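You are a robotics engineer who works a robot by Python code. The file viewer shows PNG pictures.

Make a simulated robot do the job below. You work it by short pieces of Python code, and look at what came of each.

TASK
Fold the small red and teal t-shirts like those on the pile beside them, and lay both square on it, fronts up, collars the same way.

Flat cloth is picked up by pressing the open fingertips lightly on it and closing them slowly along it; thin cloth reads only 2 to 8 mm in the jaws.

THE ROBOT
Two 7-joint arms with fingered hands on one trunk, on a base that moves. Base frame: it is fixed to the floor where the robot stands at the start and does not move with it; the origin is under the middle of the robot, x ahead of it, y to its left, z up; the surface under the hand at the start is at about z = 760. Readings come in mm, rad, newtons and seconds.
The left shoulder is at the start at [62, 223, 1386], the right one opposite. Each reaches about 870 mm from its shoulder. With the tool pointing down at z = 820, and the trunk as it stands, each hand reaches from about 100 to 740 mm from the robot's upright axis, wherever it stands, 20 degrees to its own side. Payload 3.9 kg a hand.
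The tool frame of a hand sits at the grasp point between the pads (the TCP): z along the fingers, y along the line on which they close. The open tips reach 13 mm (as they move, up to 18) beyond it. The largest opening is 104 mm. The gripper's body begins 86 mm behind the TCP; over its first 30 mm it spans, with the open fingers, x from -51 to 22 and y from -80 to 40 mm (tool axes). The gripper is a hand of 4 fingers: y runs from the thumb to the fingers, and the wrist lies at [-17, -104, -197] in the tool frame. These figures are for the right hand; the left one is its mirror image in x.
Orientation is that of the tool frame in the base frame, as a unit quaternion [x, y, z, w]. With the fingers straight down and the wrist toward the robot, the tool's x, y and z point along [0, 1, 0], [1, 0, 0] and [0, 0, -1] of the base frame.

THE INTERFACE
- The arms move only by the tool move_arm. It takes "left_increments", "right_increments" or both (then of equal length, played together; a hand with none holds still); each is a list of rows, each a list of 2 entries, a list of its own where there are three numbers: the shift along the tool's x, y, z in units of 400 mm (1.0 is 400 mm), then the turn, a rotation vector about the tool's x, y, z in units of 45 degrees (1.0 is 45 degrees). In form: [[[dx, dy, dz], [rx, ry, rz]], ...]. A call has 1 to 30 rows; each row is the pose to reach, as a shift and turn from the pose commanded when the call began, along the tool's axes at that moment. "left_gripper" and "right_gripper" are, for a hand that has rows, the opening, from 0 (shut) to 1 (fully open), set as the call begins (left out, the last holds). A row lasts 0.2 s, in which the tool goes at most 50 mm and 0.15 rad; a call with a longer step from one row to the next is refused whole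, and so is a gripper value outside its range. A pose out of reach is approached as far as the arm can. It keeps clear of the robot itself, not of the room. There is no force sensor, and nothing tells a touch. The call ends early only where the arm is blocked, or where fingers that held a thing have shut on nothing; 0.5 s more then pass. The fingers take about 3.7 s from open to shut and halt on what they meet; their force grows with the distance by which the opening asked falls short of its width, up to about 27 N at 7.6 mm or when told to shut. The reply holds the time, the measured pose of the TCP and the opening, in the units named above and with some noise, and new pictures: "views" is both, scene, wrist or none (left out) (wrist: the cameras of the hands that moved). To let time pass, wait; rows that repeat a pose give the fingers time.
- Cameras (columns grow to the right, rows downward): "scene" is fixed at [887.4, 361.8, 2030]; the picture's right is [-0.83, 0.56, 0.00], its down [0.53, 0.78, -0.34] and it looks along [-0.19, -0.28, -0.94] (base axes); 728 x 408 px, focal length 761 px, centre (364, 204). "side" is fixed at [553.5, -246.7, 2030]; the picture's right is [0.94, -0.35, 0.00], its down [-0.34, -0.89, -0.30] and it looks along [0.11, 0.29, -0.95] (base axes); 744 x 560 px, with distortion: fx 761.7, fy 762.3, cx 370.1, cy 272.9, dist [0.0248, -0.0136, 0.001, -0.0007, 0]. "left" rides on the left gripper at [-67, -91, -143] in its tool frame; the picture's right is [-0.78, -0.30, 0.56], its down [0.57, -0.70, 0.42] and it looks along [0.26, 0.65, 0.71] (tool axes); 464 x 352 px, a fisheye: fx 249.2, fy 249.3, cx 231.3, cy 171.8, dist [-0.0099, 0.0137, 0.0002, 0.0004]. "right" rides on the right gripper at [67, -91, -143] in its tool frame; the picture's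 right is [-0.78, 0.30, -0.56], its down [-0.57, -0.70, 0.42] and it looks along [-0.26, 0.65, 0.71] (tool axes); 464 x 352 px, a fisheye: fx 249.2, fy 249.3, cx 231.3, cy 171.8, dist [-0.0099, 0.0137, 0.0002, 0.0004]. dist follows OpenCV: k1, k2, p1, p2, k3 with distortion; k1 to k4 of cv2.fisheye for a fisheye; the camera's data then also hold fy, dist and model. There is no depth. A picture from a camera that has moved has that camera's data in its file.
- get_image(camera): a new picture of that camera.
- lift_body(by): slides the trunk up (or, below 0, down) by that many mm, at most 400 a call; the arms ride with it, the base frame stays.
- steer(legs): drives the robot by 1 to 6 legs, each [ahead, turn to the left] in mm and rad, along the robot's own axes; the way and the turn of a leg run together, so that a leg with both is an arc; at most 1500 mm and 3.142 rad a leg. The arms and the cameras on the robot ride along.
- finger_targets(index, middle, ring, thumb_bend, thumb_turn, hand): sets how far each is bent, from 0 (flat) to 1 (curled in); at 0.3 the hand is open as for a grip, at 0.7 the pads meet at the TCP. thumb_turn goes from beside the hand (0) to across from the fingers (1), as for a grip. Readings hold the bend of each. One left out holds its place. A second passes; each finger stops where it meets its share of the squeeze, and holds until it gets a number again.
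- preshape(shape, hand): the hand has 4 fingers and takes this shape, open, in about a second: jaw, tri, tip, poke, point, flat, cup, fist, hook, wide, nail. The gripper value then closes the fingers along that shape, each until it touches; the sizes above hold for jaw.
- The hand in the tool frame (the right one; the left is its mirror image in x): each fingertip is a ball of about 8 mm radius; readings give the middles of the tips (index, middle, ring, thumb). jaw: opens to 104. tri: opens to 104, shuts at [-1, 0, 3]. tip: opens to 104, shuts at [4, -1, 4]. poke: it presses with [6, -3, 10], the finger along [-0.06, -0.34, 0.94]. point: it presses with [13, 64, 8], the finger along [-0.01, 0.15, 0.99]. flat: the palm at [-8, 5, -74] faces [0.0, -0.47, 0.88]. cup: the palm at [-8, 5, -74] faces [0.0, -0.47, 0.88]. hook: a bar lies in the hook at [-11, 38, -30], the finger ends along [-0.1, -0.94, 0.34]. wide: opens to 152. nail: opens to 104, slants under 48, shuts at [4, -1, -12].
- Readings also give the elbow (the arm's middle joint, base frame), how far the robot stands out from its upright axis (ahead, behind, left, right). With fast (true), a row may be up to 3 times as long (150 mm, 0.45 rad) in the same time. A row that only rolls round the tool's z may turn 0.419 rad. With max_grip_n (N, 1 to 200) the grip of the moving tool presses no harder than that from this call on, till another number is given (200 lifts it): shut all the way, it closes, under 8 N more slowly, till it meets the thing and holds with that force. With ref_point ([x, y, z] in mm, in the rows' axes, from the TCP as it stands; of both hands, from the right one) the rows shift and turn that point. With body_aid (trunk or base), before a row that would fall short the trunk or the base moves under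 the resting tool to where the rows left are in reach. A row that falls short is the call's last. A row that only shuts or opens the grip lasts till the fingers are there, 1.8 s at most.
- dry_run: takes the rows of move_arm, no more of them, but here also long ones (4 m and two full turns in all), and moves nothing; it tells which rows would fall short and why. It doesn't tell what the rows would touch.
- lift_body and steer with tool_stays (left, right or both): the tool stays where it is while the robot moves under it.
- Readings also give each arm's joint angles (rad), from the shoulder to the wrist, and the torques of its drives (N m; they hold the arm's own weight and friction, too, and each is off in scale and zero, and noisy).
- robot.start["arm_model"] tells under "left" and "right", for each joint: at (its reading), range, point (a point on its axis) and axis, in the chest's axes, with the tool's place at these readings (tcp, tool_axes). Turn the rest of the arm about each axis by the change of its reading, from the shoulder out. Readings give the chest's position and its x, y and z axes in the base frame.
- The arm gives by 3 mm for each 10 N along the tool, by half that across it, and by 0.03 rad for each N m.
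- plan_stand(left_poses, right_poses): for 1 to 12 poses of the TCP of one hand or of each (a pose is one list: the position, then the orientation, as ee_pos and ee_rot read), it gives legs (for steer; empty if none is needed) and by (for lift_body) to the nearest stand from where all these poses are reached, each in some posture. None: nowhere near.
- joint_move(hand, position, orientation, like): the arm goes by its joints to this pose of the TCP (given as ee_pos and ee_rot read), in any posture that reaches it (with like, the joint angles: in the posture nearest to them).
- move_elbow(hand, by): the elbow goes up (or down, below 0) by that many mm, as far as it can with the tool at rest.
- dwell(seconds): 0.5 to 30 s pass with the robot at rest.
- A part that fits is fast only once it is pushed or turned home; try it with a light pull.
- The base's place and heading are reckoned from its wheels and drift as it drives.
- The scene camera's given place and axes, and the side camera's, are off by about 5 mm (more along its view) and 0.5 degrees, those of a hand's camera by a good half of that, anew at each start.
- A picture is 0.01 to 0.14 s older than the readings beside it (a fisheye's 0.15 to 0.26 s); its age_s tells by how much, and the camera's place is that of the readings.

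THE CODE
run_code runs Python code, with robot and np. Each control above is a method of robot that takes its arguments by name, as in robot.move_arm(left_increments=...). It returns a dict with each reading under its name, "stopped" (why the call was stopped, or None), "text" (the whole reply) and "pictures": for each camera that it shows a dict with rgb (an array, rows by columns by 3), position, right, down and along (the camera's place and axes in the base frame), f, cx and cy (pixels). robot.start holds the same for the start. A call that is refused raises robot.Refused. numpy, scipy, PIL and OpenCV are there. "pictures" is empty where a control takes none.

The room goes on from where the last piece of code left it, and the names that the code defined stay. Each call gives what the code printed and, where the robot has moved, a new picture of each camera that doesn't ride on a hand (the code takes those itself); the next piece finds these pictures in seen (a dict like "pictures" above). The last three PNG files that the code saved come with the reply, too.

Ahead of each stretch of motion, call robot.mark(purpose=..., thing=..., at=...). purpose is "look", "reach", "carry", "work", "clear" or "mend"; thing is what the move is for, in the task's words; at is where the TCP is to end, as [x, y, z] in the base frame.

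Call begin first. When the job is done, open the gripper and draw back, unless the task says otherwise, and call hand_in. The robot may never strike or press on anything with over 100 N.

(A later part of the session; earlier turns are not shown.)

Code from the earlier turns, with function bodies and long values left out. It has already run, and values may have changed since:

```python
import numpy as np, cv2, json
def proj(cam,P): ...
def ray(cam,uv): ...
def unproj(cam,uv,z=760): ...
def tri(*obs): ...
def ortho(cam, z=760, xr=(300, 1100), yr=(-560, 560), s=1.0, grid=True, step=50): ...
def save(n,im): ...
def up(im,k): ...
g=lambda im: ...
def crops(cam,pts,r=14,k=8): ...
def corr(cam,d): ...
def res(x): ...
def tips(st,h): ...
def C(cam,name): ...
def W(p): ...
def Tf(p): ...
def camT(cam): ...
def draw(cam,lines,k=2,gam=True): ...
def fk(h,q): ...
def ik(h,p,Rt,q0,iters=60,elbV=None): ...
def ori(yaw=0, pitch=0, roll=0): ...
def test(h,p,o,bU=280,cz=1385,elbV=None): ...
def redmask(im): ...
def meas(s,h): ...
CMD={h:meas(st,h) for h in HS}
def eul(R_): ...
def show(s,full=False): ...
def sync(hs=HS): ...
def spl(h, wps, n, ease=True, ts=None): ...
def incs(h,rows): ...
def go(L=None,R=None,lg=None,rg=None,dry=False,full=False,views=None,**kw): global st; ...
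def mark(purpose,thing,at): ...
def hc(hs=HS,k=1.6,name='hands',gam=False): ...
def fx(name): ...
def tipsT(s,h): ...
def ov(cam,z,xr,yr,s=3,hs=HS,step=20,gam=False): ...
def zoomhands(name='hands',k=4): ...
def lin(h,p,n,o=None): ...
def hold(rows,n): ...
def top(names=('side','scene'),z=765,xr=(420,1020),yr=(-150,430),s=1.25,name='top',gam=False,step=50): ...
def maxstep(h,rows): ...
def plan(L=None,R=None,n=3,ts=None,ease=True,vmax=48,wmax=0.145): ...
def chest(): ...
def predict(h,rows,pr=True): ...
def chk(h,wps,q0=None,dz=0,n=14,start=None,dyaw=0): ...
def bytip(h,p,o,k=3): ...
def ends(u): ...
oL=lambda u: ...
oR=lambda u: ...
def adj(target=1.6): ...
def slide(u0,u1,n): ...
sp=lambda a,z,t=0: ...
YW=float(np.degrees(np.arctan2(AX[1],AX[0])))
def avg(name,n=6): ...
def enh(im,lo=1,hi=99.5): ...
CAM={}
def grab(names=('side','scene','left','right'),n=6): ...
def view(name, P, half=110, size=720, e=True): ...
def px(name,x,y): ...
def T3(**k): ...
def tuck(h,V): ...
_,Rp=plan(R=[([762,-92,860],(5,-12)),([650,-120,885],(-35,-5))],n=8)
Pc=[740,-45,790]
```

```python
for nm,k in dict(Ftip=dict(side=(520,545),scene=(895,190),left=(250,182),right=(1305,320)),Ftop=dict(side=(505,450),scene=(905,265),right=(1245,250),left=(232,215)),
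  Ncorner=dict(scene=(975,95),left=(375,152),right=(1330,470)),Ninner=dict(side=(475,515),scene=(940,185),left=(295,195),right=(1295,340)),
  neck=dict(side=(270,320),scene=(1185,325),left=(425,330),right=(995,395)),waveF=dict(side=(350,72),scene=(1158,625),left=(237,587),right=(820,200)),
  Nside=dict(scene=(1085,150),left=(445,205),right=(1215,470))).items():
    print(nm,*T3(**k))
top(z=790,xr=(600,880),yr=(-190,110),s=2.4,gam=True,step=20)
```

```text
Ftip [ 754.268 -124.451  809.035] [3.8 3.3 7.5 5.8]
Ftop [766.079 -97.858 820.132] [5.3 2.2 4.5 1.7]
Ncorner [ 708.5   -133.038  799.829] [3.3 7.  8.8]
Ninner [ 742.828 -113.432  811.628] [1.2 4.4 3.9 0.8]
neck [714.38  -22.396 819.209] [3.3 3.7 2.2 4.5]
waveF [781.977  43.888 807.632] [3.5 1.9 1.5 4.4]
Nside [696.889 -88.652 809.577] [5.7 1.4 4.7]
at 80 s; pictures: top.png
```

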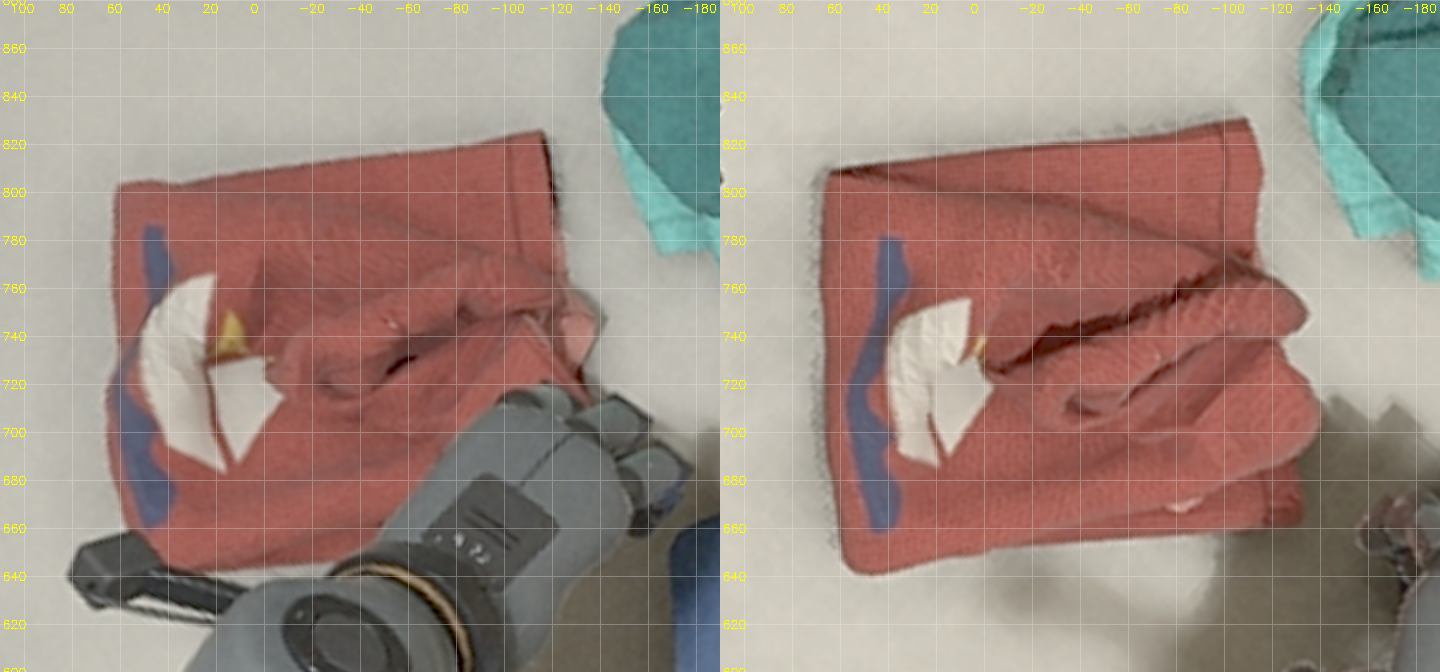

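```python
# coarse sphere model of hand, camera, wrist and forearm for clearance checks
def spheres(h,p,R_,P=None,op=40):
    m=1 if h=='right' else -1;y=op/2+8
    S=[([10,y,3],9),([-11,y,3],9),([-32,y,0],9),([0,-y,3],9),([10,y+18,-30],12),([-33,y+18,-30],12),([10,35,-62],14),([-35,35,-62],14),([0,-y-12,-30],13),([0,-50,-70],20),
       ([-14,0,-100],38),([-16,-40,-130],38),([-17,-75,-160],42),([67,-91,-143],24),([40,-85,-155],16),([-17,-104,-197],52)]
    out=[(p+R_@(np.array(c,float)*[m,1,1]),r) for c,r in S]
    if P is not None:
        out+=[(P[3]+(P[5]-P[3])*u,48) for u in np.linspace(0.15,0.9,6)]+[(P[3],66)]
    return out
def clear(a,b): return min(np.linalg.norm(c-d)-r-s for c,r in a for d,s in b)
def both(Lp,Rp,op=(40,40)):
    oL_=predict('left',Lp or [CMD['left']]);oR_=predict('right',Rp or [CMD['right']]);n=max(len(oL_),len(oR_));cl=[];wl=[];wr=[];zl=[]
    for i in range(n):
        l=(Lp or [CMD['left']])[min(i,len(oL_)-1)];r=(Rp or [CMD['right']])[min(i,len(oR_)-1)]
        a=spheres('left',*l,oL_[min(i,len(oL_)-1)][3],op[0]);b=spheres('right',*r,oR_[min(i,len(oR_)-1)][3],op[1])
        cl.append(clear(a,b));wl.append(min(455-c[1]-r for c,r in a));wr.append(min((c[1]+435-r) if c[0]>260 else np.hypot(260-c[0],max(c[1]+435,0))-r for c,r in b));zl.append(min(c[2]-r for c,r in a[4:]+b[4:]))
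    print('hands %.0f (row %d) left wall %.0f right wall %.0f lowest body z %.0f'%(min(cl),np.argmin(cl),min(wl),min(wr),min(zl)))
    return min(cl),min(wl),min(wr),max(o[1] for o in oL_+oR_)
print(ori(-82,0,10)@[0,0,-1])
Lp,Rp=plan([([790,0,880],(-80,-5,0)),([765,-112,835],(-92,0,-6)),([764,-114,799],(-92,0,-6))],[([610,-130,885],(-55,-5,5)),([590,-125,885],(-65,-3,10)),([588,-125,885],(-66,-3,10))],n=10,ts=[0.45,0.85,1])
both(Lp,Rp)
chk('left',[([765,-112,835],(-92,0,-6)),([815,-125,800],(-92,0,-8))])
chk('right',[([690,-115,790],(-75,0,12)),([660,-130,800],(-75,0,12))])
```

```text
[-0.172 -0.024  0.985]
left 11 rows; max err 0.0 0.00 outer elbow [ 445.  340. 1085.] outer wrist [ 784.  250. 1105.] end q [ 0.64 -0.04 -0.75  0.93  1.03 -1.09 -1.  ]
right 11 rows; max err 0.0 0.00 outer elbow [ 305. -306. 1053.] outer wrist [ 566.  -84. 1090.] end q [-0.42  0.26 -0.9   2.08 -0.76 -1.68  1.97]
hands 65 (row 10) left wall 49 right wall 63 lowest body z 813
left [765, -112, 835] (-92, 0, -6) err 0/0 0.00 q [ 0.61  0.01 -0.73  1.11  0.99 -1.17 -0.9 ] elb [ 523.  188. 1103.] wr [ 806.   -9. 1029.]
left [815, -125, 800] (-92, 0, -8) err 32/32 0.02 q [ 0.95 -0.08 -1.04  0.56  1.56 -0.97 -1.13] elb [ 575.  139. 1167.] wr [836. -19. 989.]
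right [690, -115, 790] (-75, 0, 12) err 0/0 0.00 q [-0.11  0.07 -0.77  1.5  -0.68 -1.55  2.21] elb [ 330. -223. 1039.] wr [608. -29. 979.]
right [660, -130, 800] (-75, 0, 12) err 0/0 0.00 q [-0.21  0.13 -0.79  1.63 -0.71 -1.56  2.19] elb [ 299. -239. 1042.] wr [578. -44. 989.]
at 80 s; pictures: none, as the robot has not moved
```

```python
mark('mend','red t-shirt',[765,-112,840])
Lp,Rp=plan([([790,10,905],(-80,-5,0)),([765,-112,910],(-92,0,-4))],[([612,-125,925],(-52,-5,5)),([590,-120,945],(-62,-3,10))],n=8,ts=[0.55,1])
r_=both(Lp,Rp)
if r_[0]>25 and r_[3]<2:
    go(Lp,Rp,lg=0.4,rg=0.4)
    st=robot.lift_body(by=-70);sync();show(st)
    Pc=[745,-90,790]
    grab(('left','right'),n=4);save('c',np.hstack([view('left',Pc,110),view('right',Pc,110)]))
```

```text
left 9 rows; max err 0.0 0.00 outer elbow [ 445.  341. 1085.] outer wrist [ 784.  251. 1105.] end q [ 0.59  0.08 -0.72  1.39  0.94 -1.31 -0.74]
right 9 rows; max err 0.0 0.00 outer elbow [ 305. -306. 1053.] outer wrist [ 566.  -84. 1093.] end q [-0.38  0.27 -0.94  2.24 -0.77 -1.81  1.83]
hands 74 (row 8) left wall 48 right wall 63 lowest body z 902
t 82.4 stopped None chest z 1329.2
left [ 763.7 -112.8  908.4] [-92.   -0.3  -4. ] d [-1.3 -0.8 -1.6] open 41.6 elb [ 547.  236. 1121.] bend [0.54, 0.54, 0.54, 0.54, 1.0]
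right [ 589.4 -121.   944.4] [-61.8  -3.2  10.1] d [-0.6 -1.  -0.6] open 42.6 elb [ 231. -260. 1062.] bend [0.54, 0.54, 0.54, 0.54, 1.0]
t 83.8 stopped None chest z 1259.3
left [ 763.4 -112.1  839.4] [-91.9  -0.3  -4. ] d [0. 0. 0.] open 41.6 elb [ 548.  237. 1051.] bend [0.54, 0.54, 0.54, 0.54, 1.0]
right [ 589.8 -120.5  875.3] [-61.8  -3.2  10.1] d [0. 0. 0.] open 42.6 elb [ 231. -259.  992.] bend [0.54, 0.54, 0.54, 0.54, 1.0]
at 84 s; pictures: scene, side, c.png
```

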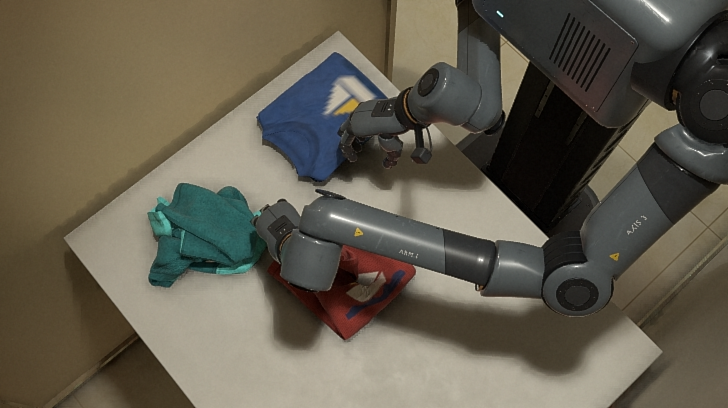

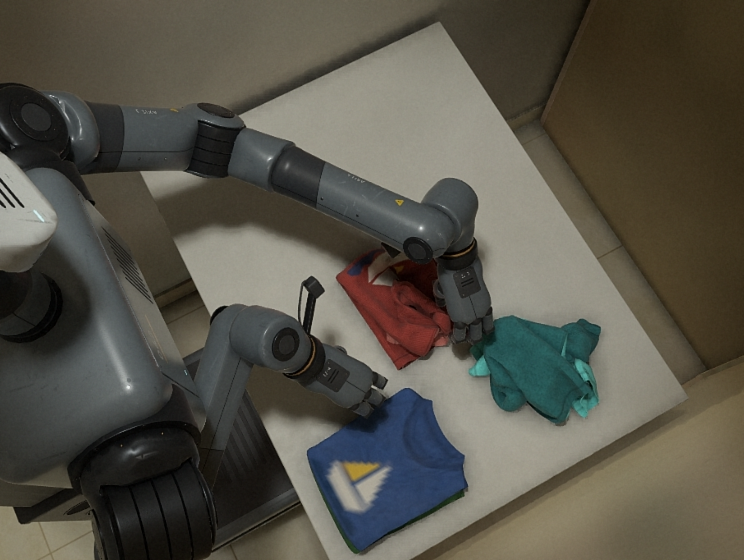

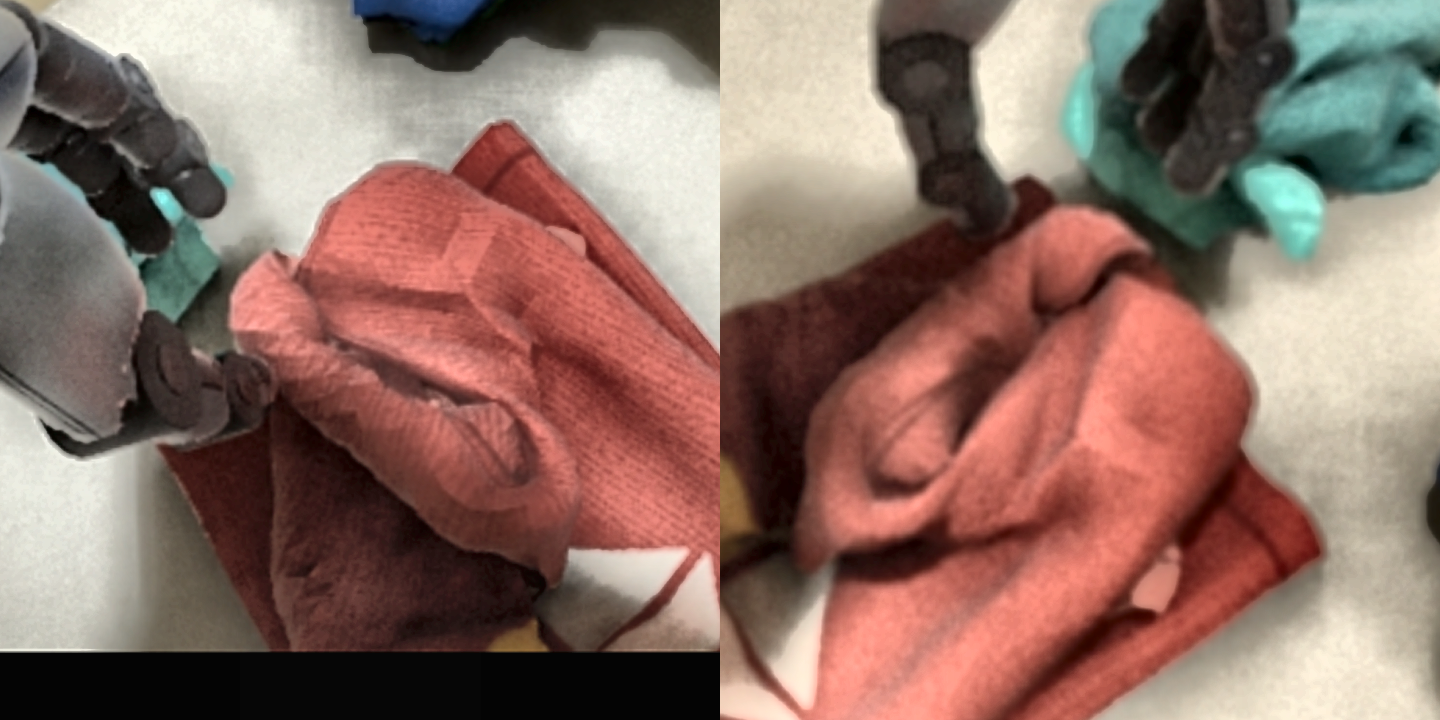

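```python
Lp,_=plan([([763,-114,799],(-92,0,-4))],n=4);go(Lp)
go(hold(lin('left',[763,-116,799],5),2),lg=0,full=True)
grab(('left','right'),n=2);save('b',np.hstack([view('left',Pc,110),view('right',Pc,110)]))
mark('mend','red t-shirt',[812,-118,812])
Lp,_=plan([([785,-116,812],(-88,-4,-6)),([812,-116,812],(-85,-8,-8))],n=6);both(Lp,None);go(Lp)
Pc=[750,-70,790]
grab(n=3);save('a',np.hstack([view('side',Pc,130),view('scene',Pc,130)]));save('c',np.hstack([view('left',Pc,130),view('right',Pc,130)]))
```

```text
t 85.0 stopped None chest z 1259.2
left [ 763.3 -114.3  798.3] [-92.    0.3  -4. ] d [ 0.3 -0.3 -0.7] open 41.6 elb [ 549.  233. 1052.] bend [0.54, 0.54, 0.54, 0.54, 1.0]
right [ 589.9 -120.6  874.8] [-61.8  -3.2  10.1] d [ 0.1 -0.1 -0.5] open 42.6 elb [ 231. -260.  992.] bend [0.54, 0.54, 0.54, 0.54, 1.0]
t 88.4 stopped None chest z 1259.2
left [ 763.1 -116.5  797.8] [-91.9   0.3  -4. ] d [ 0.1 -0.5 -1.2] open 0.0 elb [ 549.  231. 1052.] bend [0.7, 0.71, 0.72, 0.7, 1.0]
   tips [[-7.0, 2.8, 4.2], [11.4, 3.0, 4.9], [29.2, 0.4, 0.3], [1.9, -11.4, 4.5]] tq [14.82, -1.92, 5.86, 6.51, -0.26, 0.53, 0.03] q [0.712, 0.192, -0.96, 1.299, 1.155, -1.065, -0.719]
right [ 589.8 -120.3  874.7] [-61.8  -3.2  10.1] d [ 0.   0.2 -0.6] open 42.6 elb [ 231. -260.  992.] bend [0.54, 0.54, 0.54, 0.54, 1.0]
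   tips [[9.2, 29.0, 4.6], [-11.8, 29.6, 3.9], [-32.4, 29.1, 0.5], [0.2, -29.2, 3.5]] tq [1.16, -2.76, -0.89, 7.95, -1.6, 0.2, -0.05] q [-0.429, 0.225, -0.916, 2.234, -0.805, -1.763, 1.778]
left 6 rows; max err 0.0 0.00 outer elbow [ 552.  230. 1055.] outer wrist [799. -14. 997.] end q [ 0.91  0.06 -0.94  0.98  1.18 -1.14 -0.63]
right 1 rows; max err 0.0 0.00 outer elbow [ 231. -260.  991.] outer wrist [ 501.  -62. 1071.] end q [-0.43  0.22 -0.92  2.24 -0.81 -1.77  1.78]
hands 88 (row 0) left wall 159 right wall 111 lowest body z 817
t 90.3 stopped None chest z 1259.2
left [ 812.  -116.6  811.5] [-85.3  -7.7  -8. ] d [-0.  -0.6 -0.5] open 0.0 elb [ 582.  181. 1092.] bend [0.7, 0.71, 0.72, 0.7, 1.0]
right [ 589.3 -120.   874.2] [-61.8  -3.2  10.1] d [-0.4  0.6 -1.1] open 42.6 elb [ 231. -260.  992.] bend [0.54, 0.54, 0.54, 0.54, 1.0]
at 91 s; pictures: scene, side, b.png, a.png, c.png
```

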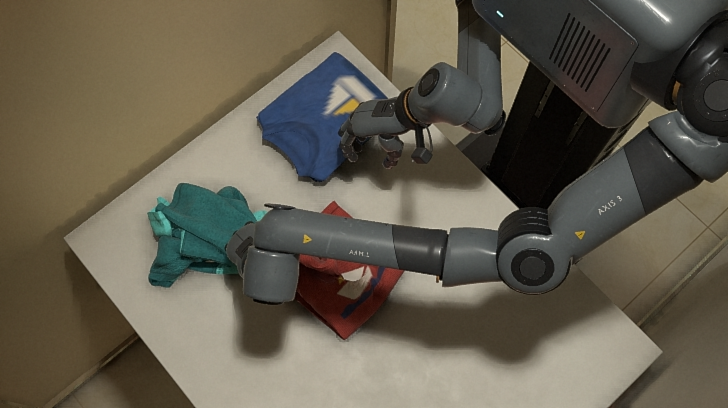

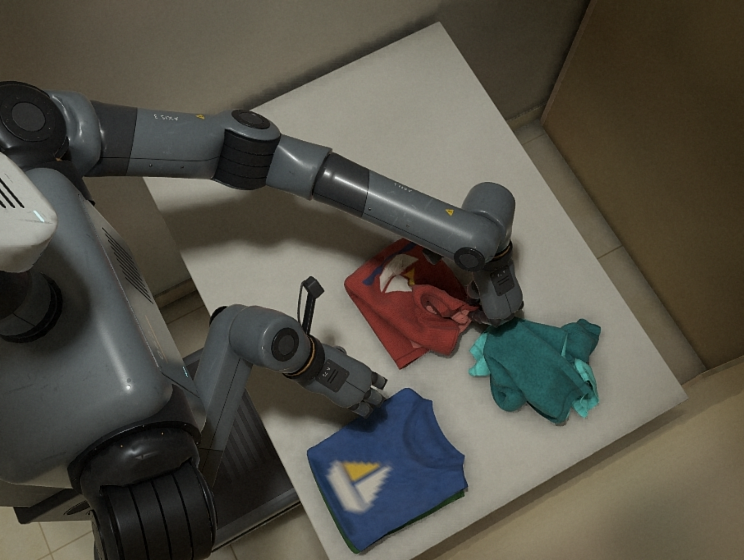

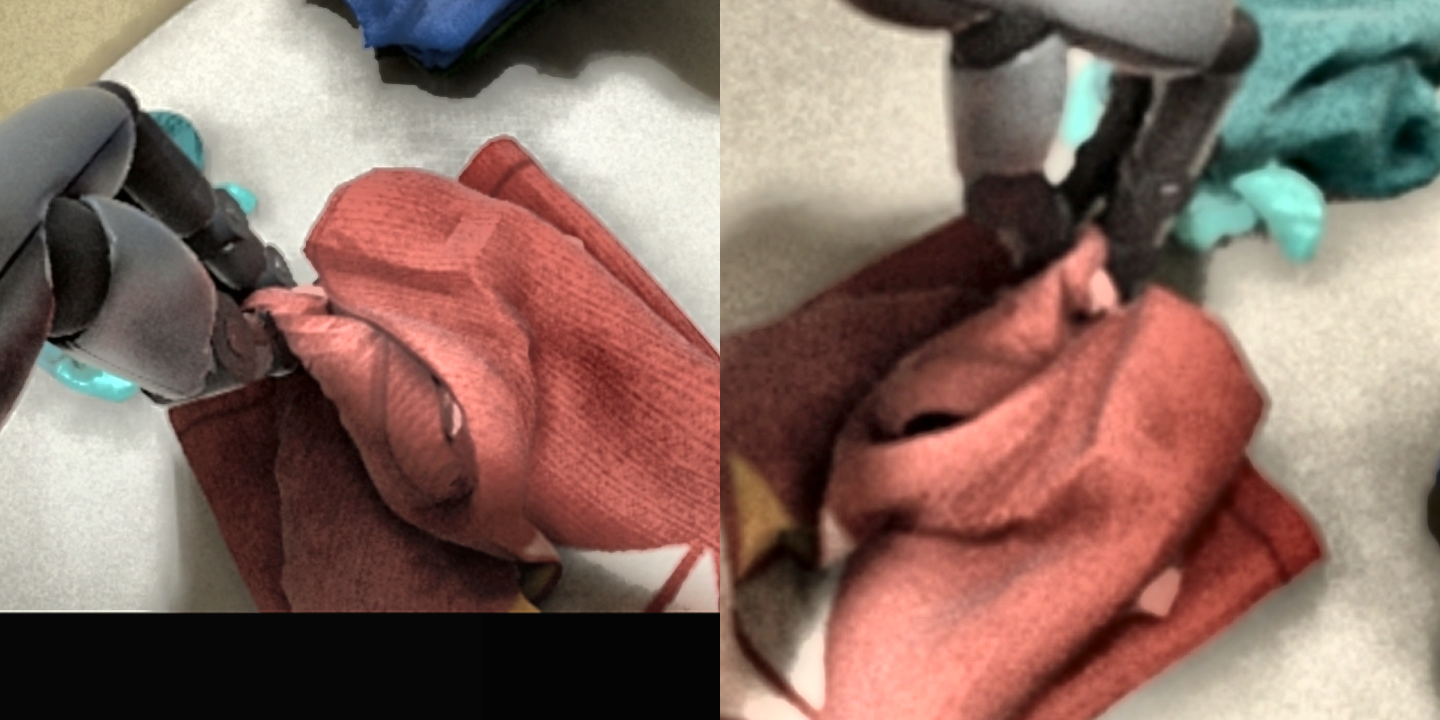

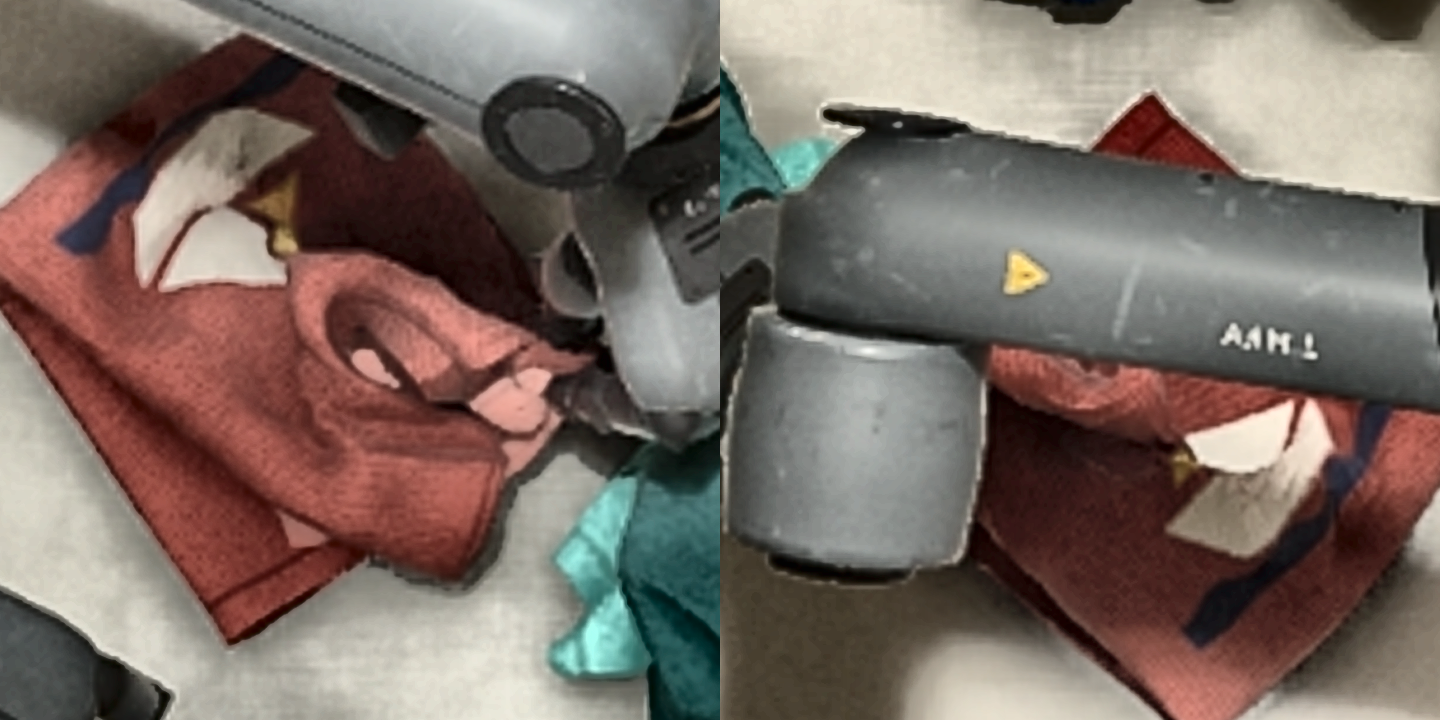

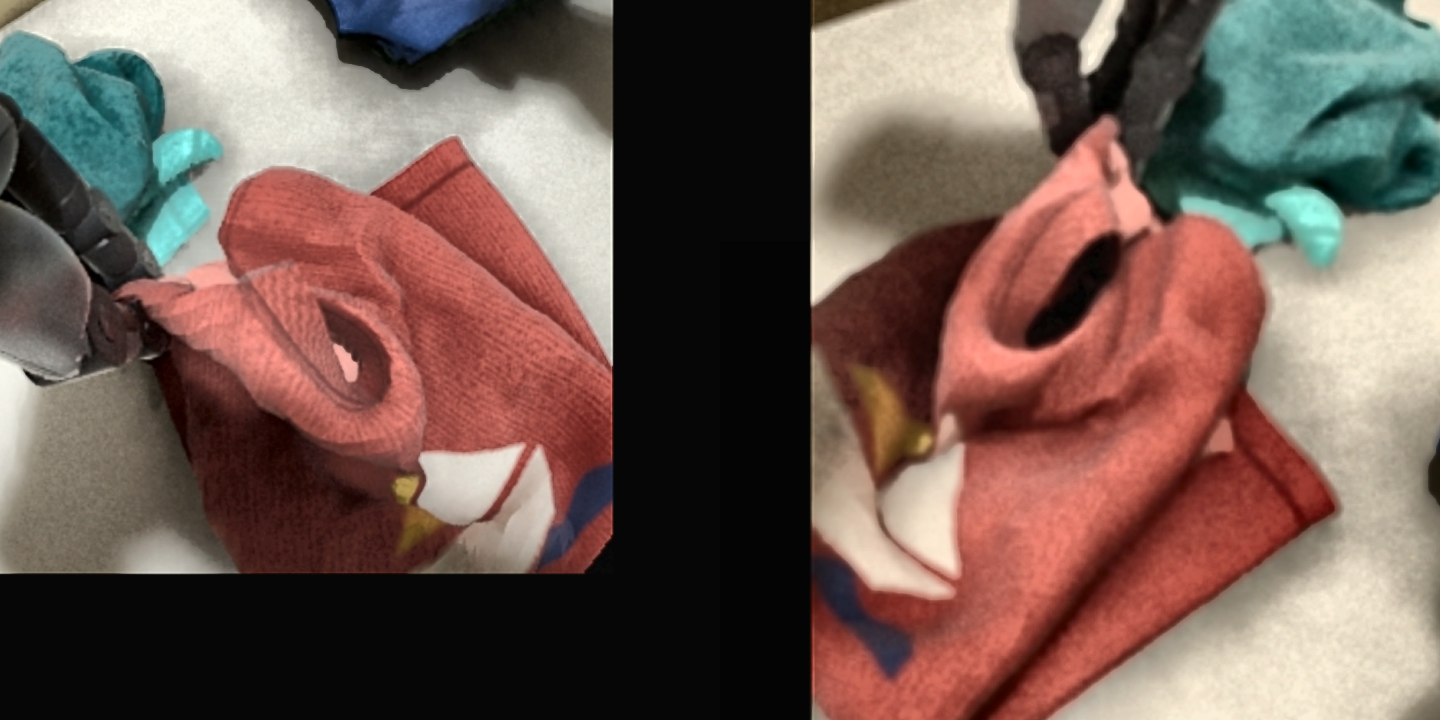

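```python
for nm,k in dict(Ncorner=dict(side=(458,578),left=(272,169),right=(1258,285)),Ninner=dict(side=(503,455),left=(226,238),right=(1187,218)),
   Ftip=dict(side=(450,402),left=(298,266),right=(1118,232)),Nedge=dict(side=(365,555),left=(372,192),right=(1245,380)),neck=dict(side=(335,295),left=(375,400),right=(1010,340))).items():
    print(nm,*T3(**k))
save('top',ortho(CAM['side'],z=798,xr=(620,880),yr=(-200,100),s=3.2,step=20))
```

```text
Ncorner [ 747.218 -150.947  788.629] [6.9 3.4 8.4]
Ninner [ 774.965 -125.887  809.875] [2.1 0.3 2.3]
Ftip [761.511 -98.895 828.219] [6.6 4.6 7.1]
Nedge [ 718.048 -127.267  780.99 ] [4.  3.  5.5]
neck [750.91  -50.566 814.283] [1.8 3.8 2.9]
at 91 s; pictures: top.png
```

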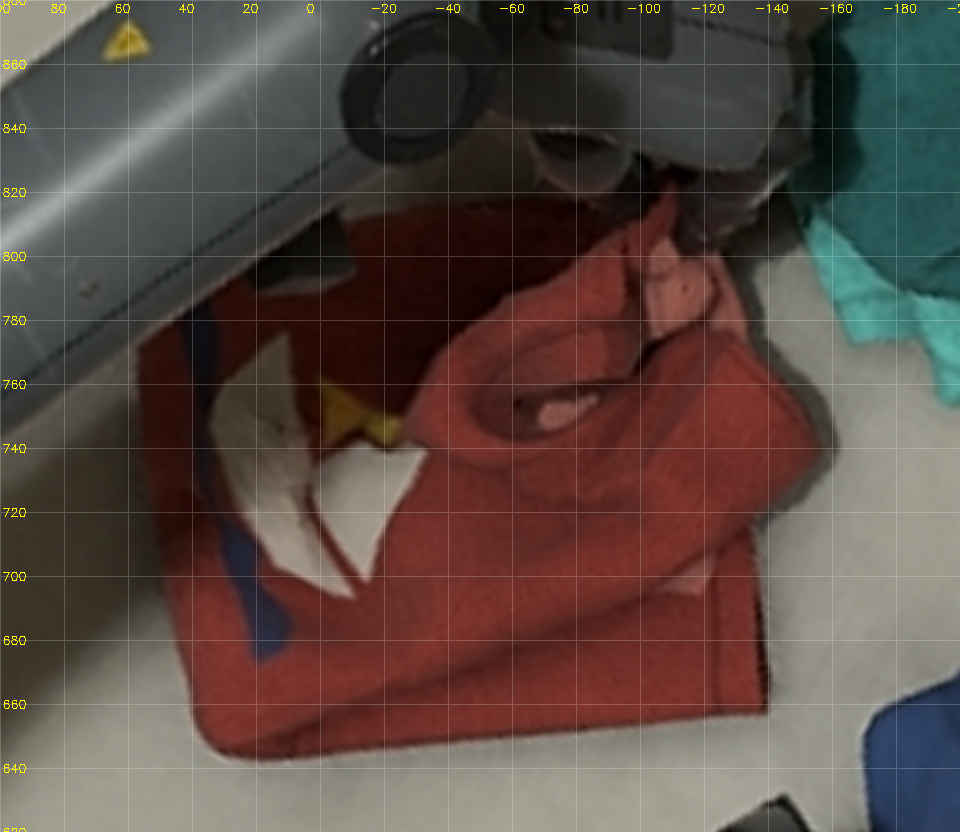

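```python
mark('mend','red t-shirt',[740,-136,815])
Lp,Rp=plan([([816,-114,814],(-86,-8,-14)),([816,-114,814],(-86,-8,-18))],[([680,-128,860],(-62,-8,15)),([738,-136,822],(-62,-12,18))],n=7)
r_=both(Lp,Rp,op=(0,42))
save_=dict(CMD)
r2=both([Lp[-1]],[(np.array([740,-136,788.]),ori(-62,-12,18))],op=(0,42))
if min(r_[0],r2[0])>8 and r_[3]<2:
    go(Lp,Rp)
    Pc=[750,-120,790]
    grab(n=3);save('c',np.hstack([view('left',Pc,100),view('right',Pc,100)]))
    save('ov',ov(CAM['right'],795,(650,830),(-210,-30),s=4,gam=True))
```

```text
left 7 rows; max err 0.0 0.00 outer elbow [ 583.  179. 1093.] outer wrist [ 887.  -31. 1009.] end q [ 1.13 -0.14 -0.84  0.42  1.41 -1.21 -0.88]
right 7 rows; max err 0.0 0.00 outer elbow [ 237. -258.  989.] outer wrist [ 640. -115. 1021.] end q [-0.15  0.12 -0.56  1.91 -0.43 -1.49  1.74]
hands 23 (row 6) left wall 210 right wall 113 lowest body z 817
left 1 rows; max err 0.0 0.00 outer elbow [ 594.  113. 1144.] outer wrist [ 887.  -31. 1009.] end q [ 1.13 -0.13 -0.84  0.43  1.42 -1.21 -0.88]
right 1 rows; max err 0.0 0.00 outer elbow [ 323. -248.  970.] outer wrist [ 642. -115.  987.] end q [-0.14  0.14 -0.57  1.82 -0.43 -1.4   1.8 ]
hands 23 (row 0) left wall 276 right wall 121 lowest body z 784
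t 92.4 stopped None chest z 1258.8
left [ 815.  -114.6  812.9] [-86.4  -7.9 -18. ] d [-1.  -0.6 -1.1] open 0.0 elb [ 597.  112. 1149.] bend [0.7, 0.71, 0.72, 0.7, 1.0]
right [ 738.  -136.5  821.5] [-62.  -12.1  18. ] d [ 0.  -0.5 -0.5] open 42.6 elb [ 337. -275.  973.] bend [0.54, 0.54, 0.54, 0.54, 1.0]
at 93 s; pictures: scene, side, c.png, ov.png
```

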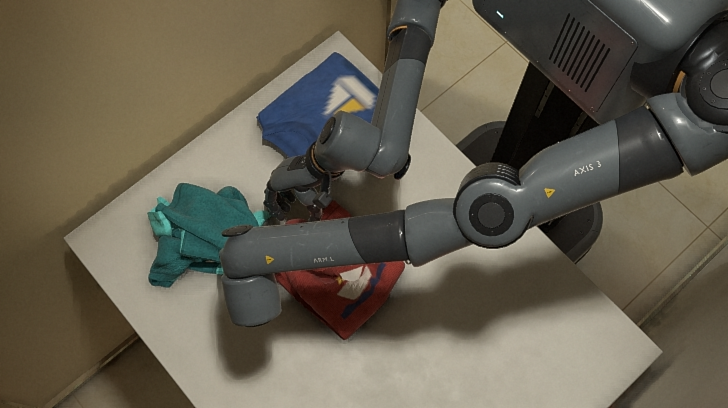

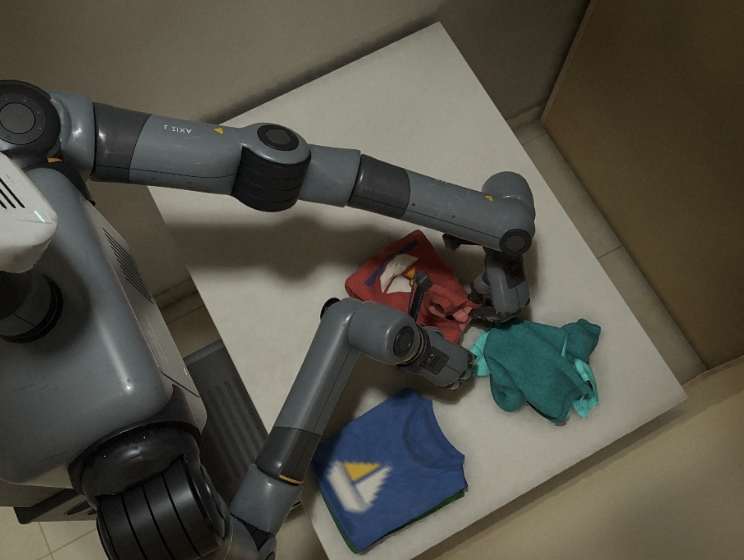

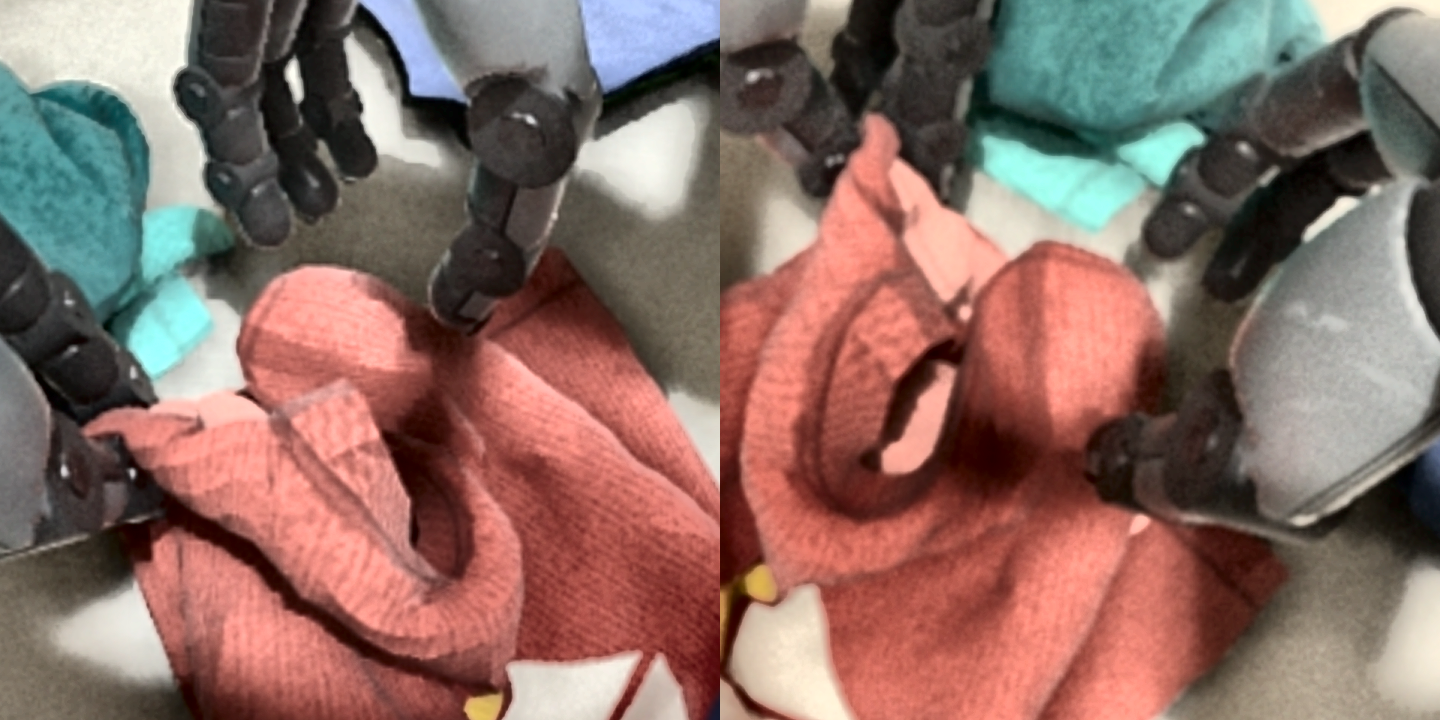

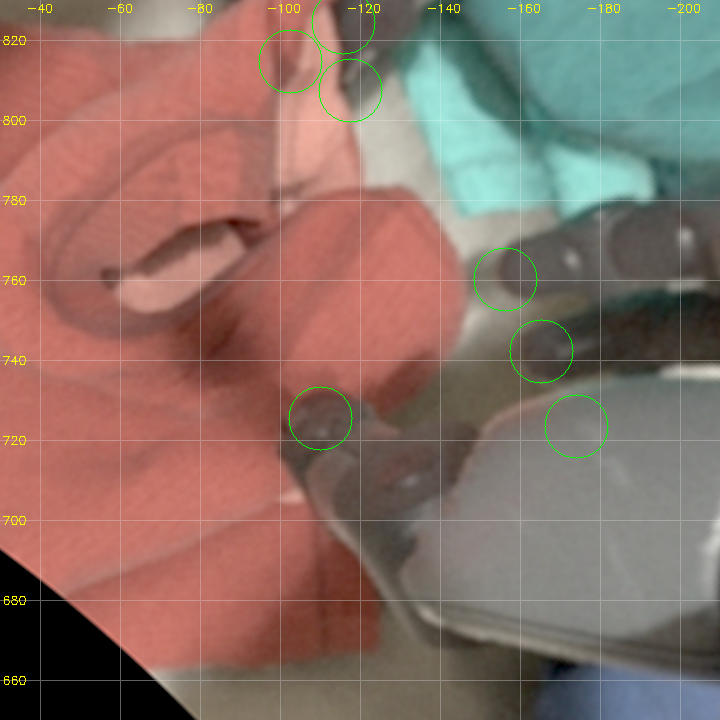

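```python
_,Rp=plan(R=[([742,-135,789],(-62,-12,17))],n=4);both(None,Rp,op=(0,42));go(R=Rp)
go(R=hold(lin('right',[741,-133,790],5),2),rg=0,full=True)
grab(('left','right'),n=2);save('b',np.hstack([view('left',Pc,110),view('right',Pc,110)]))
mark('mend','red t-shirt',[672,-130,815])
Lp,Rp=plan([([818,-112,816],(-84,-8,-12)),([820,-110,818],(-83,-8,-8))],[([715,-132,808],(-68,-10,14)),([680,-130,818],(-76,-8,10))],n=6);both(Lp,Rp,op=(0,0));go(Lp,Rp)
Pc=[745,-60,790]
grab(n=3);save('a',np.hstack([view('side',Pc,130),view('scene',Pc,130)]));save('c',np.hstack([view('left',Pc,130),view('right',Pc,130)]))
```

```text
left 1 rows; max err 0.0 0.00 outer elbow [ 598.  115. 1148.] outer wrist [ 887.  -31. 1009.] end q [ 1.16 -0.11 -0.99  0.43  1.58 -1.18 -0.87]
right 4 rows; max err 0.0 0.00 outer elbow [ 337. -275.  973.] outer wrist [ 641. -115. 1017.] end q [-0.08  0.23 -0.64  1.83 -0.34 -1.46  1.88]
hands 18 (row 2) left wall 274 right wall 94 lowest body z 786
t 93.6 stopped None chest z 1259.4
left [ 814.9 -113.9  812.9] [-86.4  -7.9 -18. ] d [-1.1  0.1 -1.1] open 0.0 elb [ 597.  111. 1150.] bend [0.7, 0.71, 0.72, 0.7, 1.0]
right [ 741.3 -135.7  787.8] [-62.3 -11.7  16.9] d [-0.7 -0.7 -1.2] open 42.6 elb [ 339. -271.  973.] bend [0.54, 0.54, 0.54, 0.54, 1.0]
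t 97.5 stopped None chest z 1259.4
left [ 814.8 -114.   812.9] [-86.5  -8.  -18. ] d [-1.2  0.  -1.1] open 0.0 elb [ 597.  111. 1150.] bend [0.7, 0.71, 0.72, 0.7, 1.0]
   tips [[-7.0, 2.8, 4.2], [11.4, 3.0, 4.9], [29.2, 0.4, 0.3], [1.9, -11.4, 4.5]] tq [18.53, 1.02, 2.98, 4.04, -0.07, 0.05, 0.02] q [1.173, -0.127, -0.983, 0.394, 1.581, -1.185, -0.897]
right [ 740.5 -133.5  789.2] [-62.2 -11.8  17. ] d [-0.5 -0.5 -0.8] open 0.0 elb [ 339. -270.  973.] bend [0.7, 0.71, 0.72, 0.7, 1.0]
   tips [[6.9, 6.0, 4.2], [-11.3, 3.7, 5.0], [-29.1, 0.1, 0.7], [-1.0, -8.1, 4.8]] tq [5.63, -1.71, 2.33, 8.15, -1.47, 0.35, -0.04] q [-0.087, 0.225, -0.639, 1.826, -0.36, -1.459, 1.881]
left 6 rows; max err 0.0 0.00 outer elbow [ 600.  198. 1115.] outer wrist [ 854.  -29. 1023.] end q [ 1.01  0.15 -1.11  1.01  1.36 -1.04 -0.56]
right 6 rows; max err 0.0 0.00 outer elbow [ 338. -269.  972.] outer wrist [ 643. -107.  995.] end q [-0.15  0.13 -0.71  1.91 -0.53 -1.78  1.99]
hands 14 (row 2) left wall 191 right wall 100 lowest body z 795
t 99.8 stopped None chest z 1259.8
left [ 819.8 -110.5  817.2] [-83.3  -8.   -8.2] d [-0.2 -0.5 -0.8] open 0.0 elb [ 605.  199. 1123.] bend [0.7, 0.71, 0.72, 0.7, 1.0]
right [ 679.2 -130.9  816.8] [-76.1  -7.6  10.1] d [-0.8 -0.9 -1.2] open 0.0 elb [ 327. -257.  971.] bend [0.7, 0.71, 0.72, 0.7, 1.0]
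at 101 s; pictures: scene, side, b.png, a.png, c.png
```

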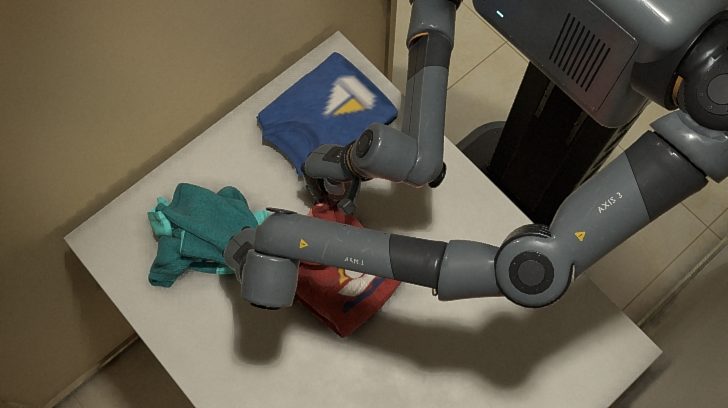

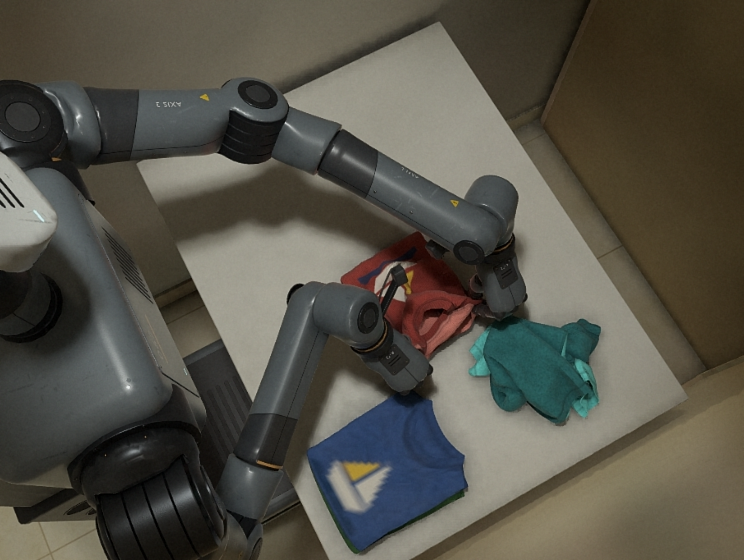

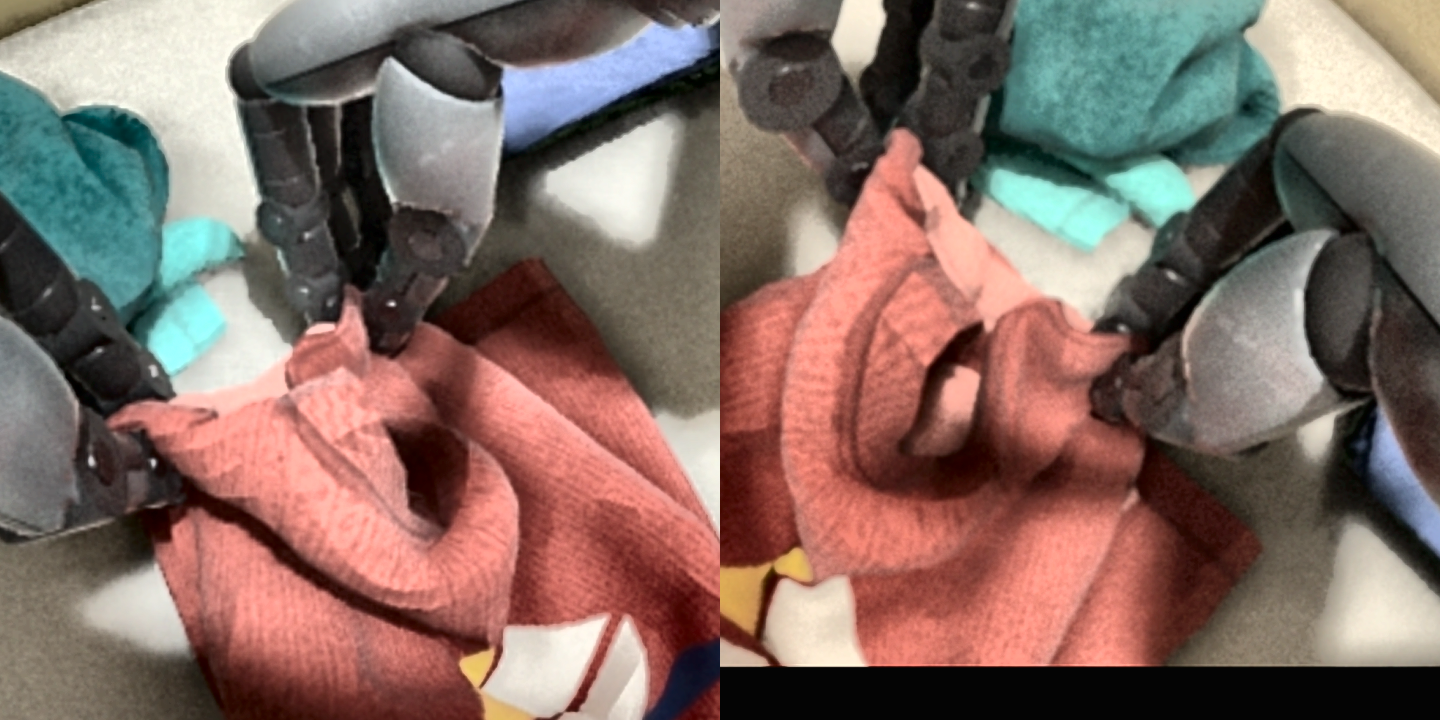

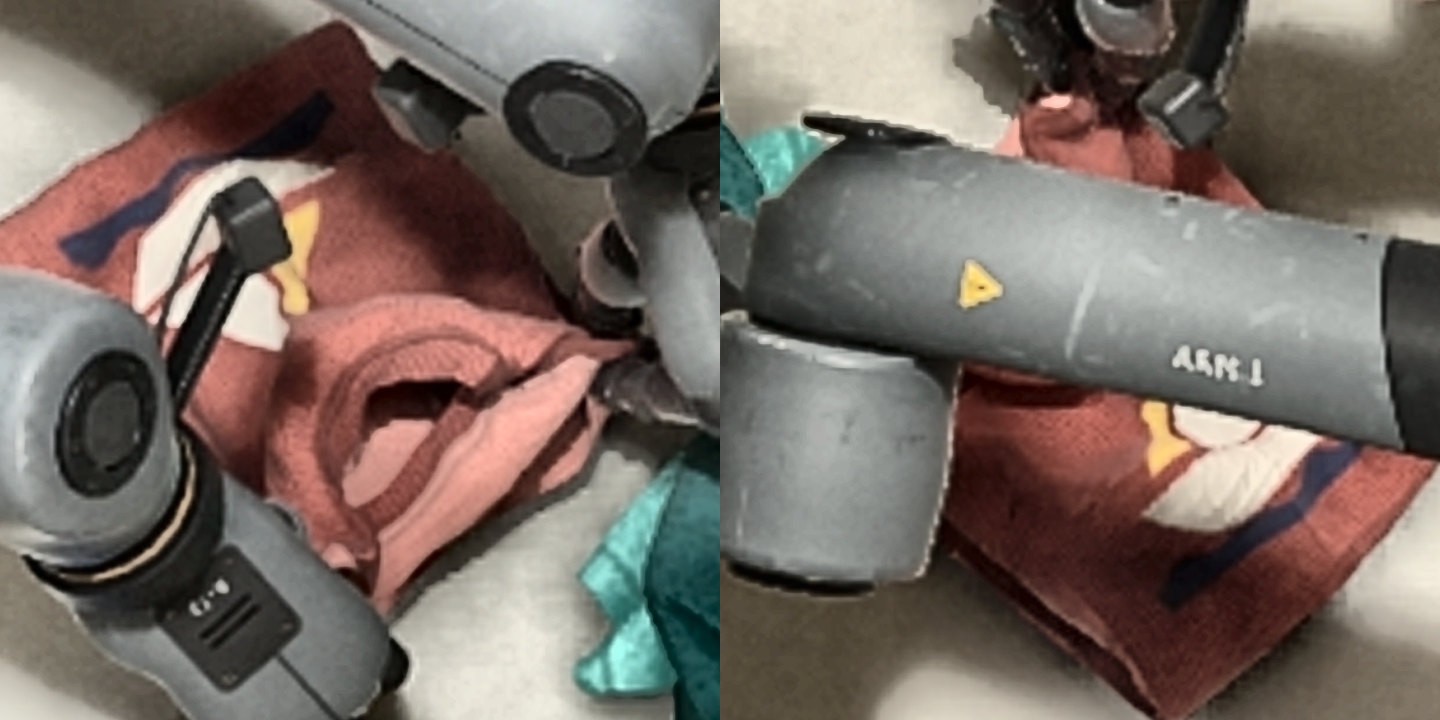

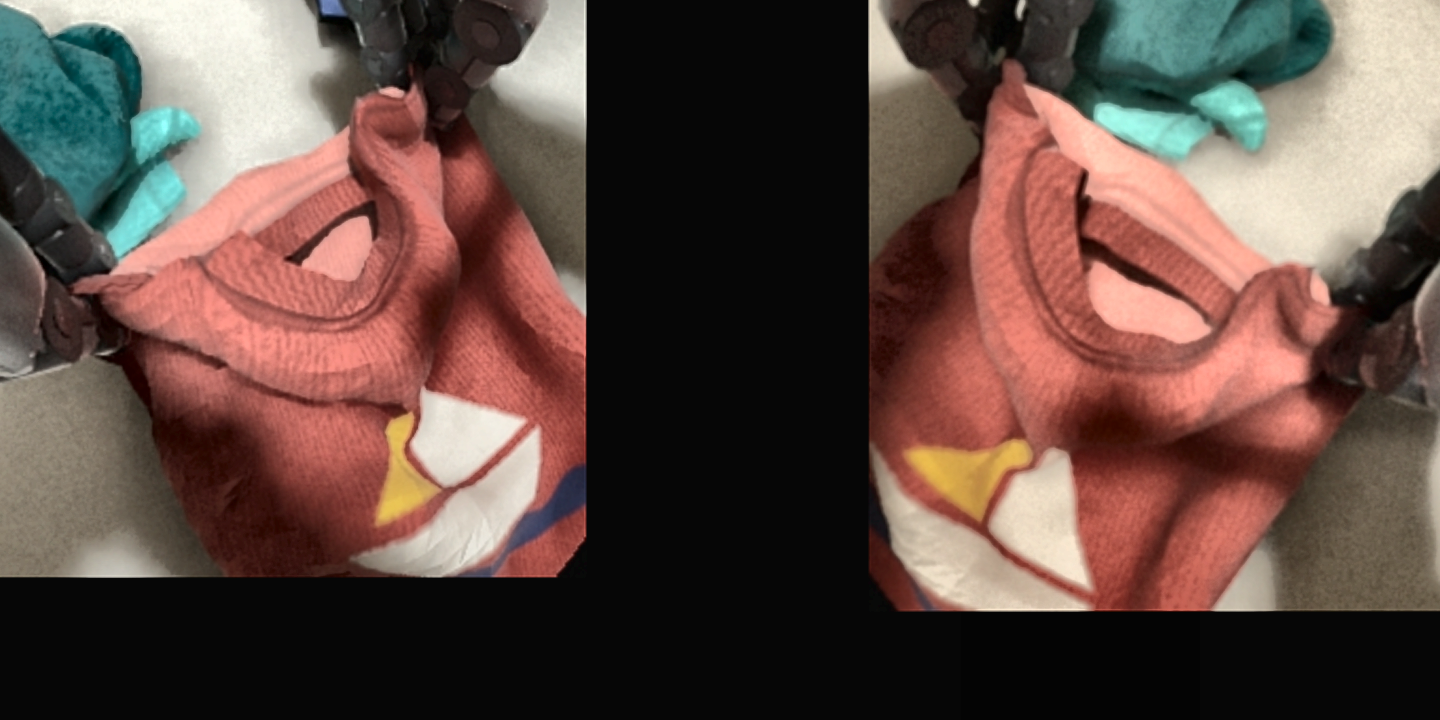

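```python
def pair(a,z,w,pitch,roll=8,t=0,yl=0,yr=6):
    return (sp(a,z,t+w/2),(YW+yl,pitch,-roll)),(sp(a,z,t-w/2),(YW+yr,pitch,roll))
mark('mend','red t-shirt',sp(260,915,80))
w=[pair(392,850,152,-12),pair(330,905,158,-10),pair(255,930,160,-5)]
Lp,Rp=plan([x[0] for x in w],[x[1] for x in w],n=9);r_=both(Lp,Rp,op=(0,0))
if r_[3]<3 and r_[0]>10 and r_[1]>15:
    go(Lp,Rp,full=True)
    Pc=[725,30,850]
    grab(n=3);save('a',np.hstack([view('side',Pc,170),view('scene',Pc,170)]));hc(gam=True)
```

```text
left 9 rows; max err 0.0 0.00 outer elbow [ 570.  380. 1158.] outer wrist [ 833.  146. 1131.] end q [ 0.9   0.8  -0.98  1.71  1.56 -1.15 -0.48]
right 9 rows; max err 15.8 0.05 outer elbow [ 327. -253.  971.] outer wrist [ 612.  -67. 1030.] end q [-0.17 -0.37 -0.92  1.71 -1.02 -1.98  1.87]
hands 15 (row 0) left wall 9 right wall 116 lowest body z 832
at 101 s; pictures: none, as the robot has not moved
```

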